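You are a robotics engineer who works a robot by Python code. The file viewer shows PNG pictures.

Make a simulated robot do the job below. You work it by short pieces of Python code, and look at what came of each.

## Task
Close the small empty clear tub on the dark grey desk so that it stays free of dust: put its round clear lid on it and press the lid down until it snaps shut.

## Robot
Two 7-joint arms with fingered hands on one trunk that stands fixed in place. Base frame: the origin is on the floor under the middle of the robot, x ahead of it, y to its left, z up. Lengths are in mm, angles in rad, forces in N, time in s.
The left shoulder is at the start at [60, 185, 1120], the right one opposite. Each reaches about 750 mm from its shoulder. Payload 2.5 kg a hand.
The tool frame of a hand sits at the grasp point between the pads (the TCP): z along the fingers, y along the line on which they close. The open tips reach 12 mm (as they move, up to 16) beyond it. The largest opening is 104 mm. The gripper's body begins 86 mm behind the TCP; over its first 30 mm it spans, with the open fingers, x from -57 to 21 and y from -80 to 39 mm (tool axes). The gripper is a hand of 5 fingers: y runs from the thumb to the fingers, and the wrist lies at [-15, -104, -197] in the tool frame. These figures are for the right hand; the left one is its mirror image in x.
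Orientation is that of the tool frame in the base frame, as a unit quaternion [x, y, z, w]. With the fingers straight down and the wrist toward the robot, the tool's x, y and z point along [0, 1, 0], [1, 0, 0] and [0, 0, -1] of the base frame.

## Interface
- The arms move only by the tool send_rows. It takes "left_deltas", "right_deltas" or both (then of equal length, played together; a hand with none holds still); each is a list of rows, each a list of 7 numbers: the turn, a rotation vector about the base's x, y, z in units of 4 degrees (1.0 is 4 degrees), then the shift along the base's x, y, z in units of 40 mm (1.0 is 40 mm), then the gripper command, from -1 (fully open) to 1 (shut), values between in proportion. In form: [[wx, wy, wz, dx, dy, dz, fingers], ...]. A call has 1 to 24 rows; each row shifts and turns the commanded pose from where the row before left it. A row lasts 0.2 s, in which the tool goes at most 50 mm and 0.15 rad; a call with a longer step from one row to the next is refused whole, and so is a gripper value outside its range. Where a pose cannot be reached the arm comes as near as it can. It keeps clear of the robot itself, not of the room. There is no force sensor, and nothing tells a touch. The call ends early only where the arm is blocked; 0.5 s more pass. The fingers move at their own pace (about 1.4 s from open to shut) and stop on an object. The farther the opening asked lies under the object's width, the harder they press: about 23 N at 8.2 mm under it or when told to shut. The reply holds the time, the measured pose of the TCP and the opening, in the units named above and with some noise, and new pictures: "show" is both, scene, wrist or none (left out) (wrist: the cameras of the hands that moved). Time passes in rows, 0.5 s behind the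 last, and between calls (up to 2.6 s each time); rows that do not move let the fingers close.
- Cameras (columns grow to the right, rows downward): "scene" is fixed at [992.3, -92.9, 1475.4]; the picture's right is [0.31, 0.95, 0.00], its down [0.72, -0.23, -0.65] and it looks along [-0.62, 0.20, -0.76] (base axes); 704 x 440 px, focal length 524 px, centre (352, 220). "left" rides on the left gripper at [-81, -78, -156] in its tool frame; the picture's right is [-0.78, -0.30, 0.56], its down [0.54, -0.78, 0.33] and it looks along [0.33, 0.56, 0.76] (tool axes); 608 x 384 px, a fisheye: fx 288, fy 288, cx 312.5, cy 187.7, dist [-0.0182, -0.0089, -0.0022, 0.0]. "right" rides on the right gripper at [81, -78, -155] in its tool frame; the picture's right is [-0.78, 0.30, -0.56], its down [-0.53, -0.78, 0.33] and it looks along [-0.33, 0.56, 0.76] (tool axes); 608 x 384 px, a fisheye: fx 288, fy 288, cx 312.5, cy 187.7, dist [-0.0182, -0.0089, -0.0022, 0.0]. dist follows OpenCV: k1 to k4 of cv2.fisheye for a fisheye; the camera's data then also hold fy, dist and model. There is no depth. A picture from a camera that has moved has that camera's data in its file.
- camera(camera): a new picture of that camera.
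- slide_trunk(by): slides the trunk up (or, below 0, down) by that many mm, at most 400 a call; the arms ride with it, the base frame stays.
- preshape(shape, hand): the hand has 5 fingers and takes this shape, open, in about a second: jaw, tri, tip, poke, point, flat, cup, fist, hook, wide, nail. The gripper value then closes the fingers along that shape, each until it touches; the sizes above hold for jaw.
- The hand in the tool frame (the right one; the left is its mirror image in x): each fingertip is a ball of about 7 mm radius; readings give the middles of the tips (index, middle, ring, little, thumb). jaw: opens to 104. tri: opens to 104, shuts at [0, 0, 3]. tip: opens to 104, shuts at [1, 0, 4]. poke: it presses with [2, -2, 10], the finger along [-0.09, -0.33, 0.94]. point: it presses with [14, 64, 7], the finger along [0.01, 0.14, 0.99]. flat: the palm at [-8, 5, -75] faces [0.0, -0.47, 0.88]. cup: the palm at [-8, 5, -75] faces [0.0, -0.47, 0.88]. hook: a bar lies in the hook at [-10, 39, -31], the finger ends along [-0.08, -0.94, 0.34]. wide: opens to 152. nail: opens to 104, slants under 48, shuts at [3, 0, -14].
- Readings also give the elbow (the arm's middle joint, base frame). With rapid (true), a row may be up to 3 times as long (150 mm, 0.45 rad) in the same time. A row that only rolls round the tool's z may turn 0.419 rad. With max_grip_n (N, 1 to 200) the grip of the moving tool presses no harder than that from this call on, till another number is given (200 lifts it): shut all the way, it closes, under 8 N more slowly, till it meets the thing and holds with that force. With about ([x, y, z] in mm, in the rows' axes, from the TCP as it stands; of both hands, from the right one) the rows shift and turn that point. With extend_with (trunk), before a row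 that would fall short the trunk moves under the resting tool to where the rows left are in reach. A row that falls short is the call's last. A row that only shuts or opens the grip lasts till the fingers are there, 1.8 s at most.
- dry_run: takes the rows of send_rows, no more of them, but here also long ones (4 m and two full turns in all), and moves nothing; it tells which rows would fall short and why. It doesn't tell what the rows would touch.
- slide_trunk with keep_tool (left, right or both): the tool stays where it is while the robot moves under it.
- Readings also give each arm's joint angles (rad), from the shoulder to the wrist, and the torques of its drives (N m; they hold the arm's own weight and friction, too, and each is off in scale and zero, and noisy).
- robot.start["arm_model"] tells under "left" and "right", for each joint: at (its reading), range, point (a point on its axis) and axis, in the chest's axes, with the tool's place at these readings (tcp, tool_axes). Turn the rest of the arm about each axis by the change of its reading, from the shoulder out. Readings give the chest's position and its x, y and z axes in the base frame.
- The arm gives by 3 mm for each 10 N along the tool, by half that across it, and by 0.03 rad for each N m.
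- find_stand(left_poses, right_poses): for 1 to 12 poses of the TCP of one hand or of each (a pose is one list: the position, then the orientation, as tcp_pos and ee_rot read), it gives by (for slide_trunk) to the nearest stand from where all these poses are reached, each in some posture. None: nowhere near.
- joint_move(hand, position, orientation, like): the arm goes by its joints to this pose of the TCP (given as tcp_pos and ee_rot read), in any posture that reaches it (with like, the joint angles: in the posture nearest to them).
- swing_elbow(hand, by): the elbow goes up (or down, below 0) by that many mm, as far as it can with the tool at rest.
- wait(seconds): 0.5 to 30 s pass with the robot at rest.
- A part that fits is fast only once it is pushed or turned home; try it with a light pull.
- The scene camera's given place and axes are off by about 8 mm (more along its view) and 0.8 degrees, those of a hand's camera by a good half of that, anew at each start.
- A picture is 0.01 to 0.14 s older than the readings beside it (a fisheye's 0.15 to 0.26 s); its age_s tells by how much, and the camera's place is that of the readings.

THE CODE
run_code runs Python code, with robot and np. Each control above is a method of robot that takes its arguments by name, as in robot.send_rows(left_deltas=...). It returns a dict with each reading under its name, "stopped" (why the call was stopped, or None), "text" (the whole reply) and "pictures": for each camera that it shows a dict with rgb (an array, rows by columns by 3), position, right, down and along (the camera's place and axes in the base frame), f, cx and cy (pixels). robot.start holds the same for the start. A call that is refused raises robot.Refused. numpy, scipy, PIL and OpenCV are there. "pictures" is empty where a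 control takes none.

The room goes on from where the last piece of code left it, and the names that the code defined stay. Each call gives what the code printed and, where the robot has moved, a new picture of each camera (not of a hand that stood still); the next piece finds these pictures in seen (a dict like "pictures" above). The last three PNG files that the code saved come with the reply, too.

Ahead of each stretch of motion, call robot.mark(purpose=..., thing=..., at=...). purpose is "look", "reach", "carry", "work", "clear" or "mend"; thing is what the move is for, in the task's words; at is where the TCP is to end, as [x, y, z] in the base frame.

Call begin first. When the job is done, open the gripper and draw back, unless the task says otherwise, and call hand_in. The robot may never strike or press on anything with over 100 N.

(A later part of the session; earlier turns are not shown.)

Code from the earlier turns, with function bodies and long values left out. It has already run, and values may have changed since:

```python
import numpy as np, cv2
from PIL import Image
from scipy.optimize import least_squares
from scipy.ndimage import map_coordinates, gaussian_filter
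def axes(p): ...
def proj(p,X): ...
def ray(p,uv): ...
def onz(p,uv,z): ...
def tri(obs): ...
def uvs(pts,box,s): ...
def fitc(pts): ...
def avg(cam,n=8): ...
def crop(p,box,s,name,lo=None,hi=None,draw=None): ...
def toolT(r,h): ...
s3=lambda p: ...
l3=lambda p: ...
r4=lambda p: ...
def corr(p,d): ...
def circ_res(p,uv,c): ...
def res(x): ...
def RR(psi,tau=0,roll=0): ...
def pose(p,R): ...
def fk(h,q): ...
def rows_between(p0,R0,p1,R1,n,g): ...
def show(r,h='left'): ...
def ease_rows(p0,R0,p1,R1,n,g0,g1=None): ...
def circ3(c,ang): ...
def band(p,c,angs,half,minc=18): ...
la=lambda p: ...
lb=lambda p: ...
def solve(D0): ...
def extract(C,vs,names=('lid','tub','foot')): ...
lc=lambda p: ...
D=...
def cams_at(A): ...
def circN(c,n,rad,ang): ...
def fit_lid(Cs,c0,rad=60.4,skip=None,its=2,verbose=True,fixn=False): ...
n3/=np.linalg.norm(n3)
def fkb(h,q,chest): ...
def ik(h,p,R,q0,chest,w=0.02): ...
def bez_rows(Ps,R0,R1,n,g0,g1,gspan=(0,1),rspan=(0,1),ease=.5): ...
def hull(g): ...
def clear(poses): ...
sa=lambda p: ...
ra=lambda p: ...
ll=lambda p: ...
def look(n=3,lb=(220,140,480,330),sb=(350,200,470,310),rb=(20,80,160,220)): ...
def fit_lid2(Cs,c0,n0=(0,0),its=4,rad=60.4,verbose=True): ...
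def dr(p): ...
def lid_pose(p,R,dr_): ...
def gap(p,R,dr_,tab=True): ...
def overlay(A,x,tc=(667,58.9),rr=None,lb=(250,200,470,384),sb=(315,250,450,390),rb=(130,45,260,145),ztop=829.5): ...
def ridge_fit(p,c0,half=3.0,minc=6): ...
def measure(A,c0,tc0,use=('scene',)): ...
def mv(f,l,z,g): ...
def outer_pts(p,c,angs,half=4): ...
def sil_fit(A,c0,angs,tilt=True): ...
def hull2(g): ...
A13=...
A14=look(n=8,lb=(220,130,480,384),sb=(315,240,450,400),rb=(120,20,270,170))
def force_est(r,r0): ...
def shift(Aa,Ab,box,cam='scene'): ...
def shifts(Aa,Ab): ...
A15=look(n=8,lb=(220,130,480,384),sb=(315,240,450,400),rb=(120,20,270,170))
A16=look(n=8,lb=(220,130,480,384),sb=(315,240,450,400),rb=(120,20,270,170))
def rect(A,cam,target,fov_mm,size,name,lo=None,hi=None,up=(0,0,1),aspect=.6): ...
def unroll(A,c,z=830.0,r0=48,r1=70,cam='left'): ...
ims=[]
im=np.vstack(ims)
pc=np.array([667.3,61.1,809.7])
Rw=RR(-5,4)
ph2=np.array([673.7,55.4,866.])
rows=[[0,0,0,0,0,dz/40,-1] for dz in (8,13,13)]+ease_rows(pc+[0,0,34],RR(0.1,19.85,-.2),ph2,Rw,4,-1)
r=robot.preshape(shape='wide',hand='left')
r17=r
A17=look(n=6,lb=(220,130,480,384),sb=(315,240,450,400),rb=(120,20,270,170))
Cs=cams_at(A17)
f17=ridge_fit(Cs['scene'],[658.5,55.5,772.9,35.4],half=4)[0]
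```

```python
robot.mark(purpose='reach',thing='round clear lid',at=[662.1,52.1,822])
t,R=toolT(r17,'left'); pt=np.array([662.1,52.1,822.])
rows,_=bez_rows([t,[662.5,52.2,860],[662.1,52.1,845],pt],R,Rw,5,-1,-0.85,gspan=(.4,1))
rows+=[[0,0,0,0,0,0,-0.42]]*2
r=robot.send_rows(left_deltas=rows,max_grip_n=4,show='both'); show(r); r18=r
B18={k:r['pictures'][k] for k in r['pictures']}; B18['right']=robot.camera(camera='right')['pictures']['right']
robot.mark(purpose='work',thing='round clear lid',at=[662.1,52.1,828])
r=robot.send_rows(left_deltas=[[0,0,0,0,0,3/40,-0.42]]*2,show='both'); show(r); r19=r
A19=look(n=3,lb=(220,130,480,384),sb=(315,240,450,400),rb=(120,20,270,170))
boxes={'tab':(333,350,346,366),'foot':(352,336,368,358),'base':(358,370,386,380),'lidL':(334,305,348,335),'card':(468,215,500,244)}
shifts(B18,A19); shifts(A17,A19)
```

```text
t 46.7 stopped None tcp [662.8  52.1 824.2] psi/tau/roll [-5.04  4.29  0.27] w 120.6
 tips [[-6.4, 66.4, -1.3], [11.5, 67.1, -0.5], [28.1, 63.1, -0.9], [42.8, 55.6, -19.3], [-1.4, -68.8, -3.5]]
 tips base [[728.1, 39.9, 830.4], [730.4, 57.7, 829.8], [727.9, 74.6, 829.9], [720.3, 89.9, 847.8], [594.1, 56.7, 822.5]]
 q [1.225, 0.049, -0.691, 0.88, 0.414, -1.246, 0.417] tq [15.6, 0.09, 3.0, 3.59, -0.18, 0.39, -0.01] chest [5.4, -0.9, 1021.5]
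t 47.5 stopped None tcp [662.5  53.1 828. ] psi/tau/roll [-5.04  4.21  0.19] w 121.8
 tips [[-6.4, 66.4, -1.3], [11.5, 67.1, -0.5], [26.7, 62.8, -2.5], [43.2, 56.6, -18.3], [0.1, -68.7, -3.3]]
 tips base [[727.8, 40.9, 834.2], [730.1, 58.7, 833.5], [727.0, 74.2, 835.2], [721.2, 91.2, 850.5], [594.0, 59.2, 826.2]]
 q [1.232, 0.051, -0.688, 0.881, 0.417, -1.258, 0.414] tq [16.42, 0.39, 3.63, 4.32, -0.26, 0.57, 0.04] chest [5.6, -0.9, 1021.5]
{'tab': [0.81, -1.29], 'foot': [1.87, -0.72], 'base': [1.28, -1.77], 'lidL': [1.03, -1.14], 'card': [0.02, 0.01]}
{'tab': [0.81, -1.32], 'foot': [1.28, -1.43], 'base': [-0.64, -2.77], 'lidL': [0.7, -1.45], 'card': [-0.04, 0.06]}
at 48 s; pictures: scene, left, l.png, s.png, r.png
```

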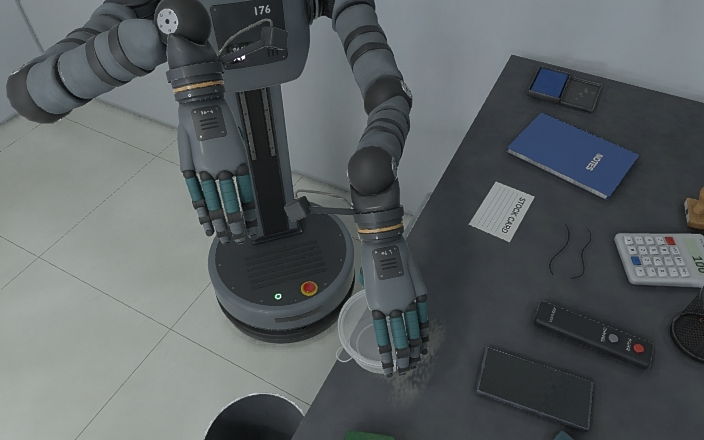

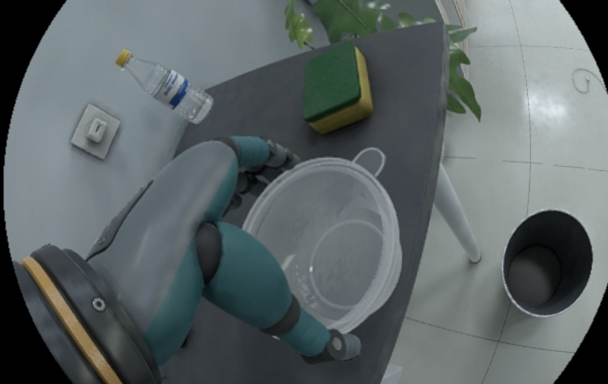

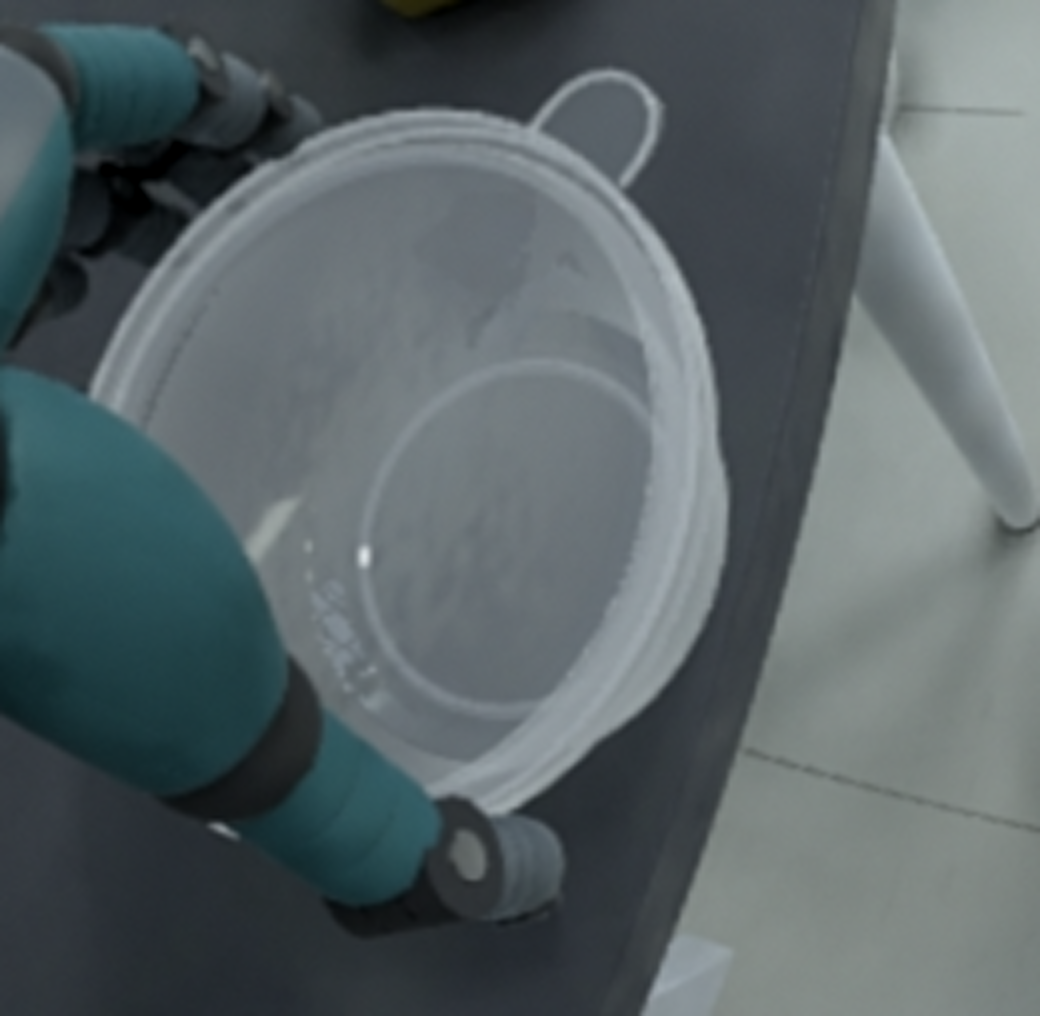

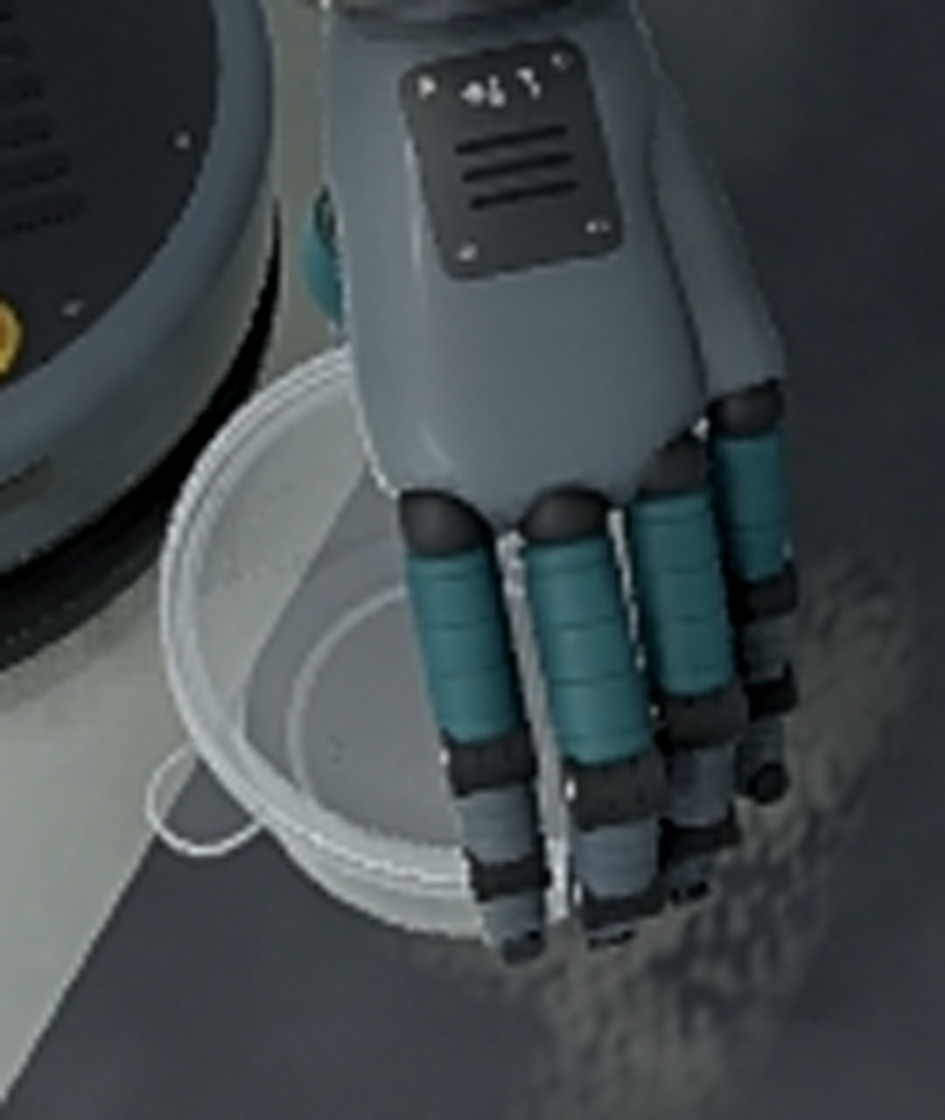

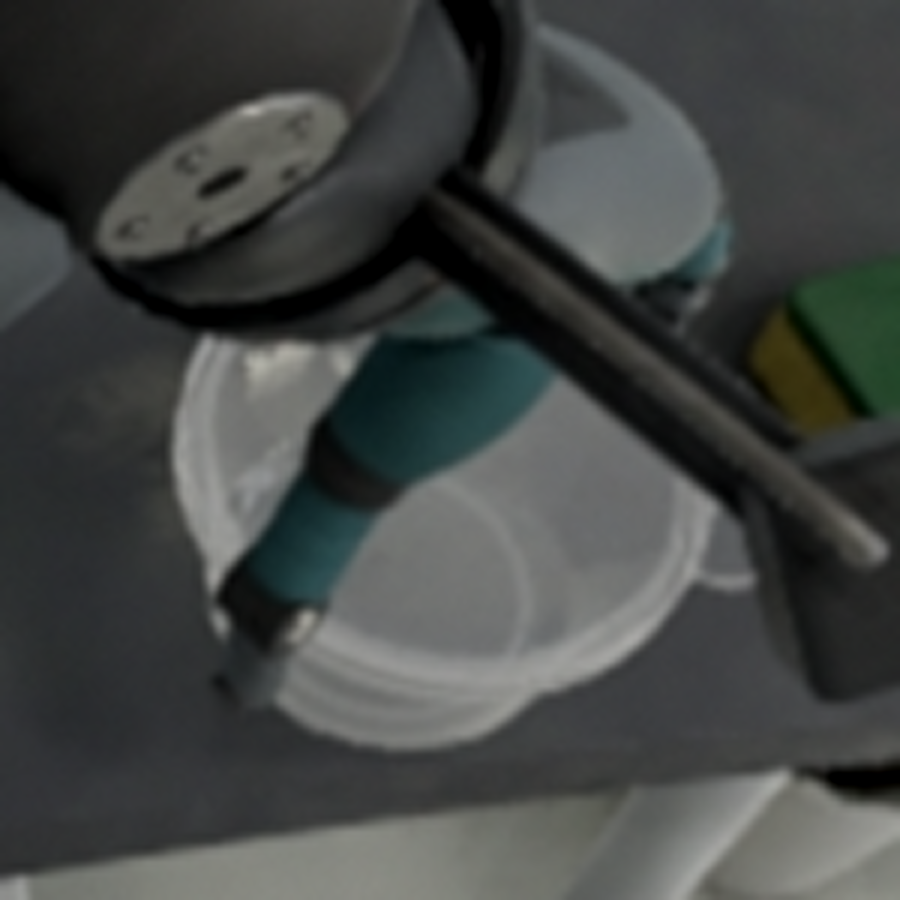

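```python
for k,b in {'lid':(320,152,345,170),'tab':(352,145,388,172),'footA':(318,216,352,245),'footB':(306,280,345,312),'sponge':(305,95,340,135),'deskedge':(385,320,405,345)}.items(): print(k,shift(B18,A19,b,'left'))
for A in (B18,A19):
    p=corr(A['left'],D['left']); c=np.array([661,56.5,774.5,35.4]); g=p['rgb'].astype(float).mean(2); out=[]
    for a in np.radians(np.arange(-70,130,5)):
        u0,u1,u2=proj(p,circ3(c,np.array([a,a-.02,a+.02]))); tg=(u2-u1); tg/=np.linalg.norm(tg); nn_=np.array([tg[1],-tg[0]])
        s=np.arange(-5,5.01,.1); pr=np.mean([map_coordinates(g,[u0[1]+s*nn_[1]+kk*tg[1],u0[0]+s*nn_[0]+kk*tg[0]],order=3) for kk in (-1,0,1)],0); out.append(u0+nn_*s[pr.argmax()])
    out=np.array(out); s=least_squares(lambda y:circ_res(p,out,np.r_[y,35.4]),c[:3],loss='cauchy',f_scale=.3); print(s.x.round(1))
a=B18['left']['rgb'].astype(float).mean(2); b=A19['left']['rgb'].astype(float).mean(2)
crop(np.dstack([a,b,b]),(230,40,460,370),4,'d.png',40,190)
```

```text
lid [0.34 0.89]
tab [1.1  1.41]
footA [-1.26  1.45]
footB [-1.66  1.02]
sponge [2.06 0.11]
deskedge [ 1.98 -0.71]
[660.1  57.2 774.6]
[654.8  58.7 783.2]
at 48 s; pictures: d.png
```

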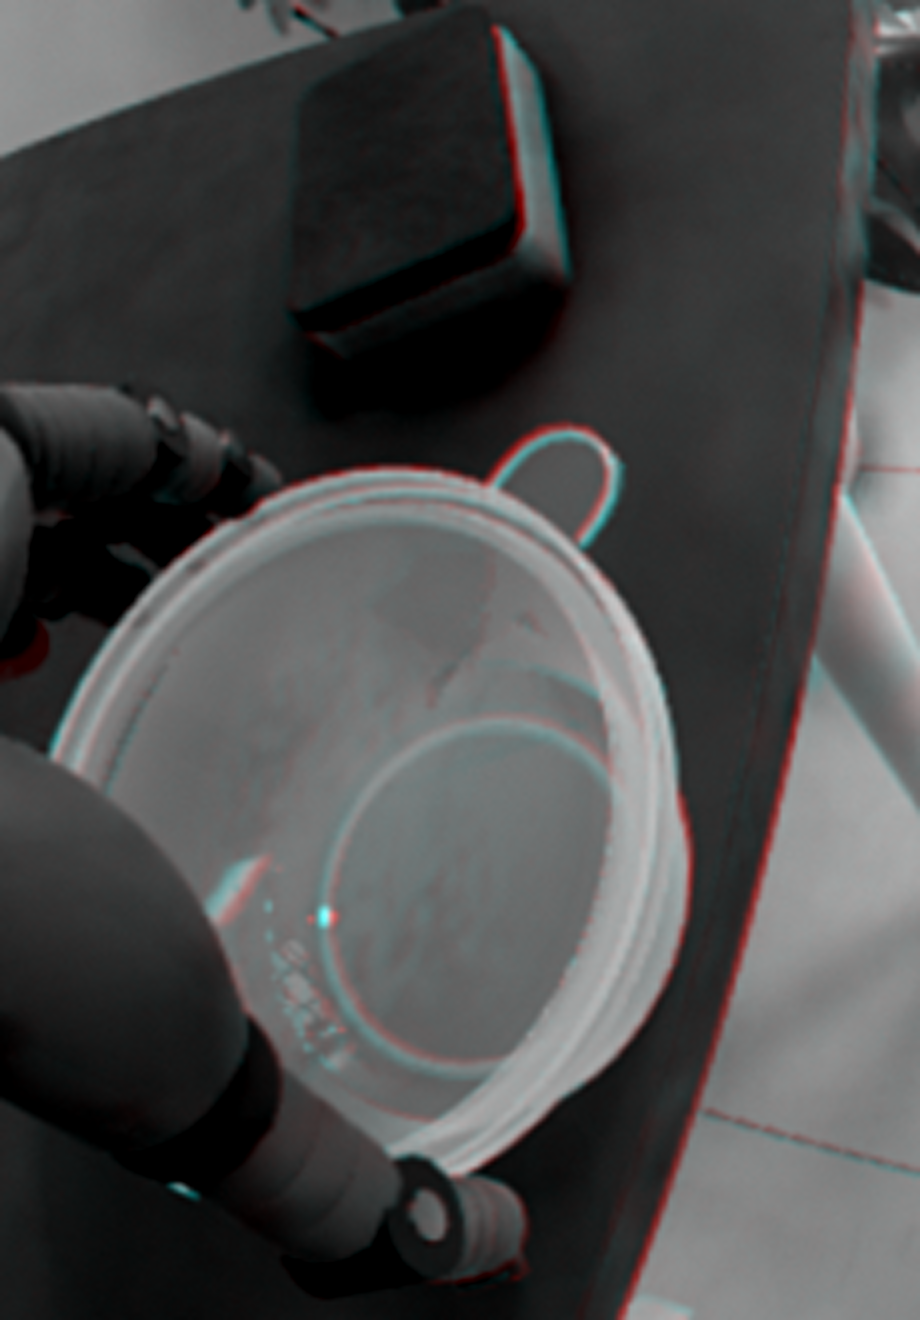

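```python
robot.mark(purpose='carry',thing='small clear tub with its lid',at=[667.5,55,822])
r=robot.send_rows(left_deltas=[[0,0,0,2.5/40,1.3/40,-1/40,-0.42],[0,0,0,2.5/40,1.2/40,-3/40,-0.42],[0,0,0,0,0,-2.5/40,-0.42]]); show(r)
robot.mark(purpose='clear',thing='small clear tub with its lid',at=[570,150,945])
t,R=toolT(r,'left')
rows,_=bez_rows([t,t+[0,0,70],t+[-25,25,115],[570,150,945]],R,RR(-8,10),8,-1,-1)
rows=[[0,0,0,0,0,0,-1]]+rows
print(robot.dry_run(left_deltas=rows)['text'][:60])
r=robot.send_rows(left_deltas=rows,show='both'); show(r); r20=r
A20=look(n=6,lb=(330,60,540,260),sb=(315,260,450,400),rb=(120,20,270,170))
Cs=cams_at(A20); f20=ridge_fit(Cs['scene'],[666,58.5,772.9,35.4],half=4); print(f20)
xs20=sil_fit(A20,[*f20[0],830],{'scene':np.r_[np.arange(20,250,4),np.arange(250,275,4)],'right':np.arange(-60,130,4)})
```

```text
t 48.4 stopped None tcp [668.5  55.5 823.4] psi/tau/roll [-5.04  4.29  0.27] w 121.8
 tips [[-6.4, 66.4, -1.3], [11.5, 67.1, -0.5], [26.7, 62.8, -2.5], [43.4, 55.7, -18.8], [0.1, -68.7, -3.3]]
 tips base [[733.8, 43.3, 829.6], [736.1, 61.1, 829.0], [733.0, 76.6, 830.7], [726.2, 93.9, 846.5], [600.0, 61.6, 821.6]]
 q [1.244, 0.037, -0.686, 0.82, 0.419, -1.216, 0.394] tq [14.5, -0.59, 2.8, 3.09, -0.24, 0.51, -0.04] chest [4.5, -1.2, 1020.9]
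every row is in reach
left fingertips at the last pose, as n
t 52.4 stopped None tcp [570.  151.7 945.8] psi/tau/roll [-8.06  9.76  0.04] w 152.0
 tips [[-5.6, 82.7, -13.9], [10.7, 83.0, -13.8], [28.2, 83.1, -17.0], [46.1, 78.0, -38.6], [-0.2, -83.6, -14.4]]
 tips base [[647.6, 135.0, 973.5], [650.2, 151.1, 973.5], [652.2, 168.5, 976.7], [646.1, 187.5, 997.1], [486.0, 163.4, 945.8]]
 q [1.164, 0.456, -0.496, 1.648, 0.654, -1.689, 0.401] tq [13.9, 0.89, 4.79, 2.59, -0.31, 0.64, -0.01] chest [5.0, 0.4, 1020.0]
(array([666.85,  58.77]), 48)
centre [666.23  59.56 830.71] tilt [-1.31 -0.6 ] R 61.8 med 0.58 {'scene': 65, 'right': 48}
at 52 s; pictures: scene, left, l.png, s.png, r.png
```

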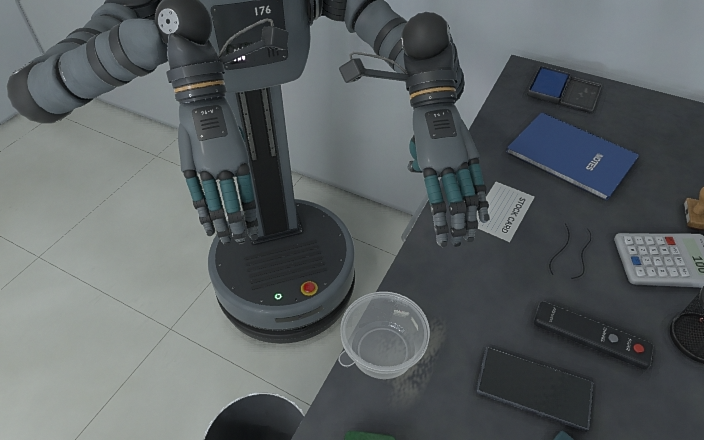

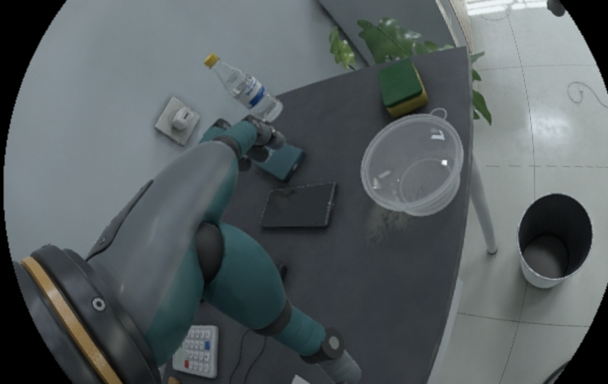

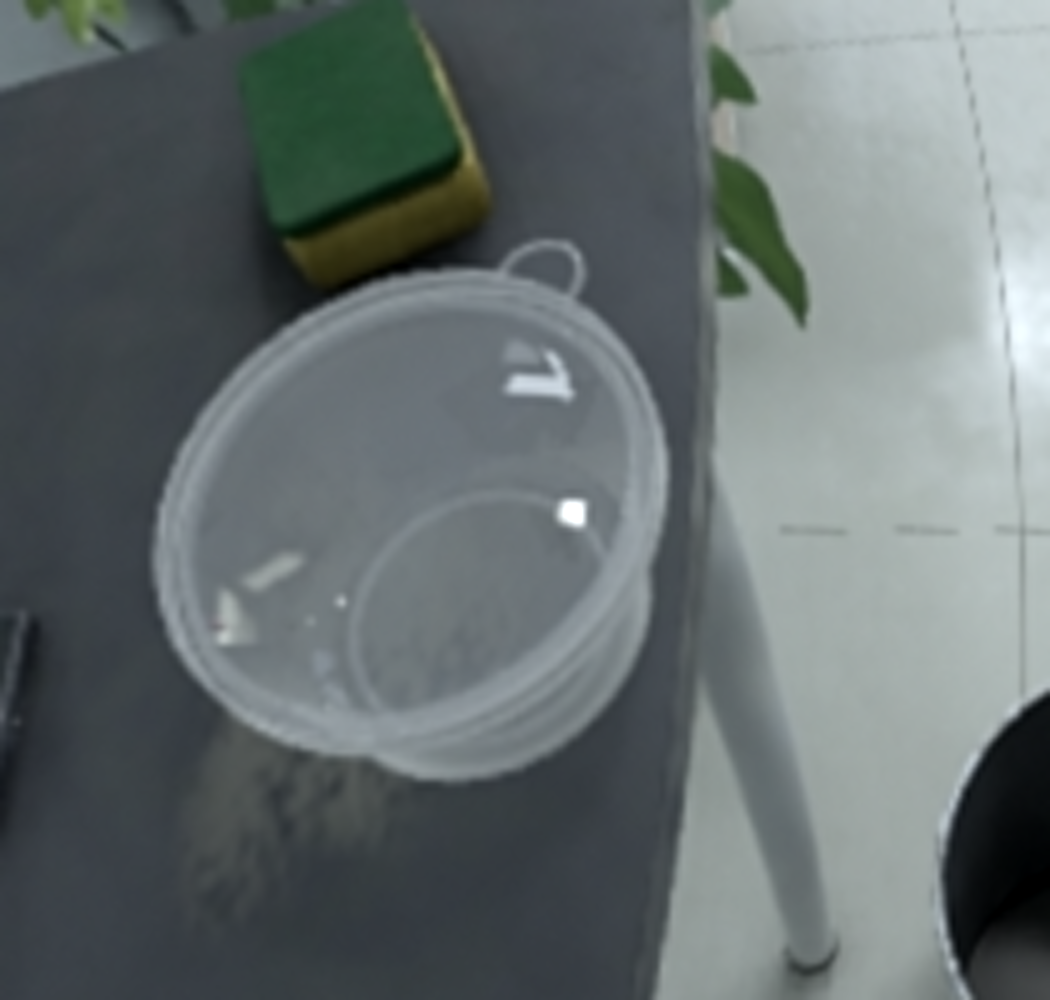

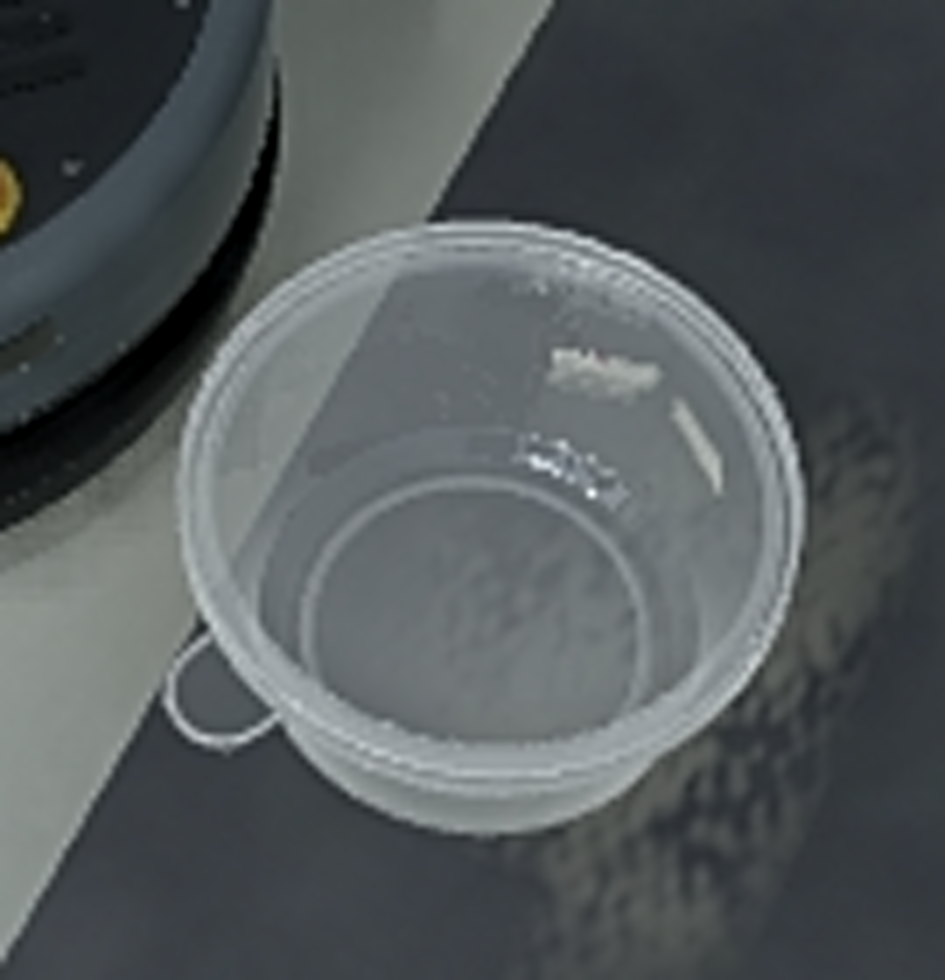

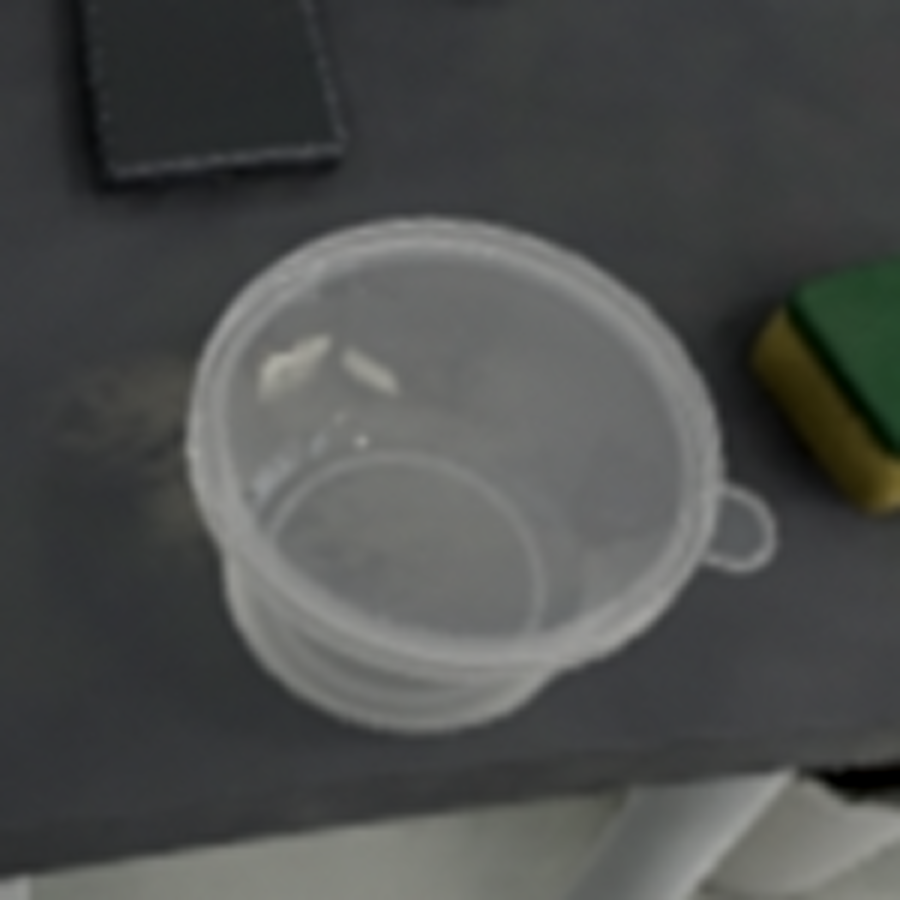

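Request:
hand_in()

```text
Handed in.
```

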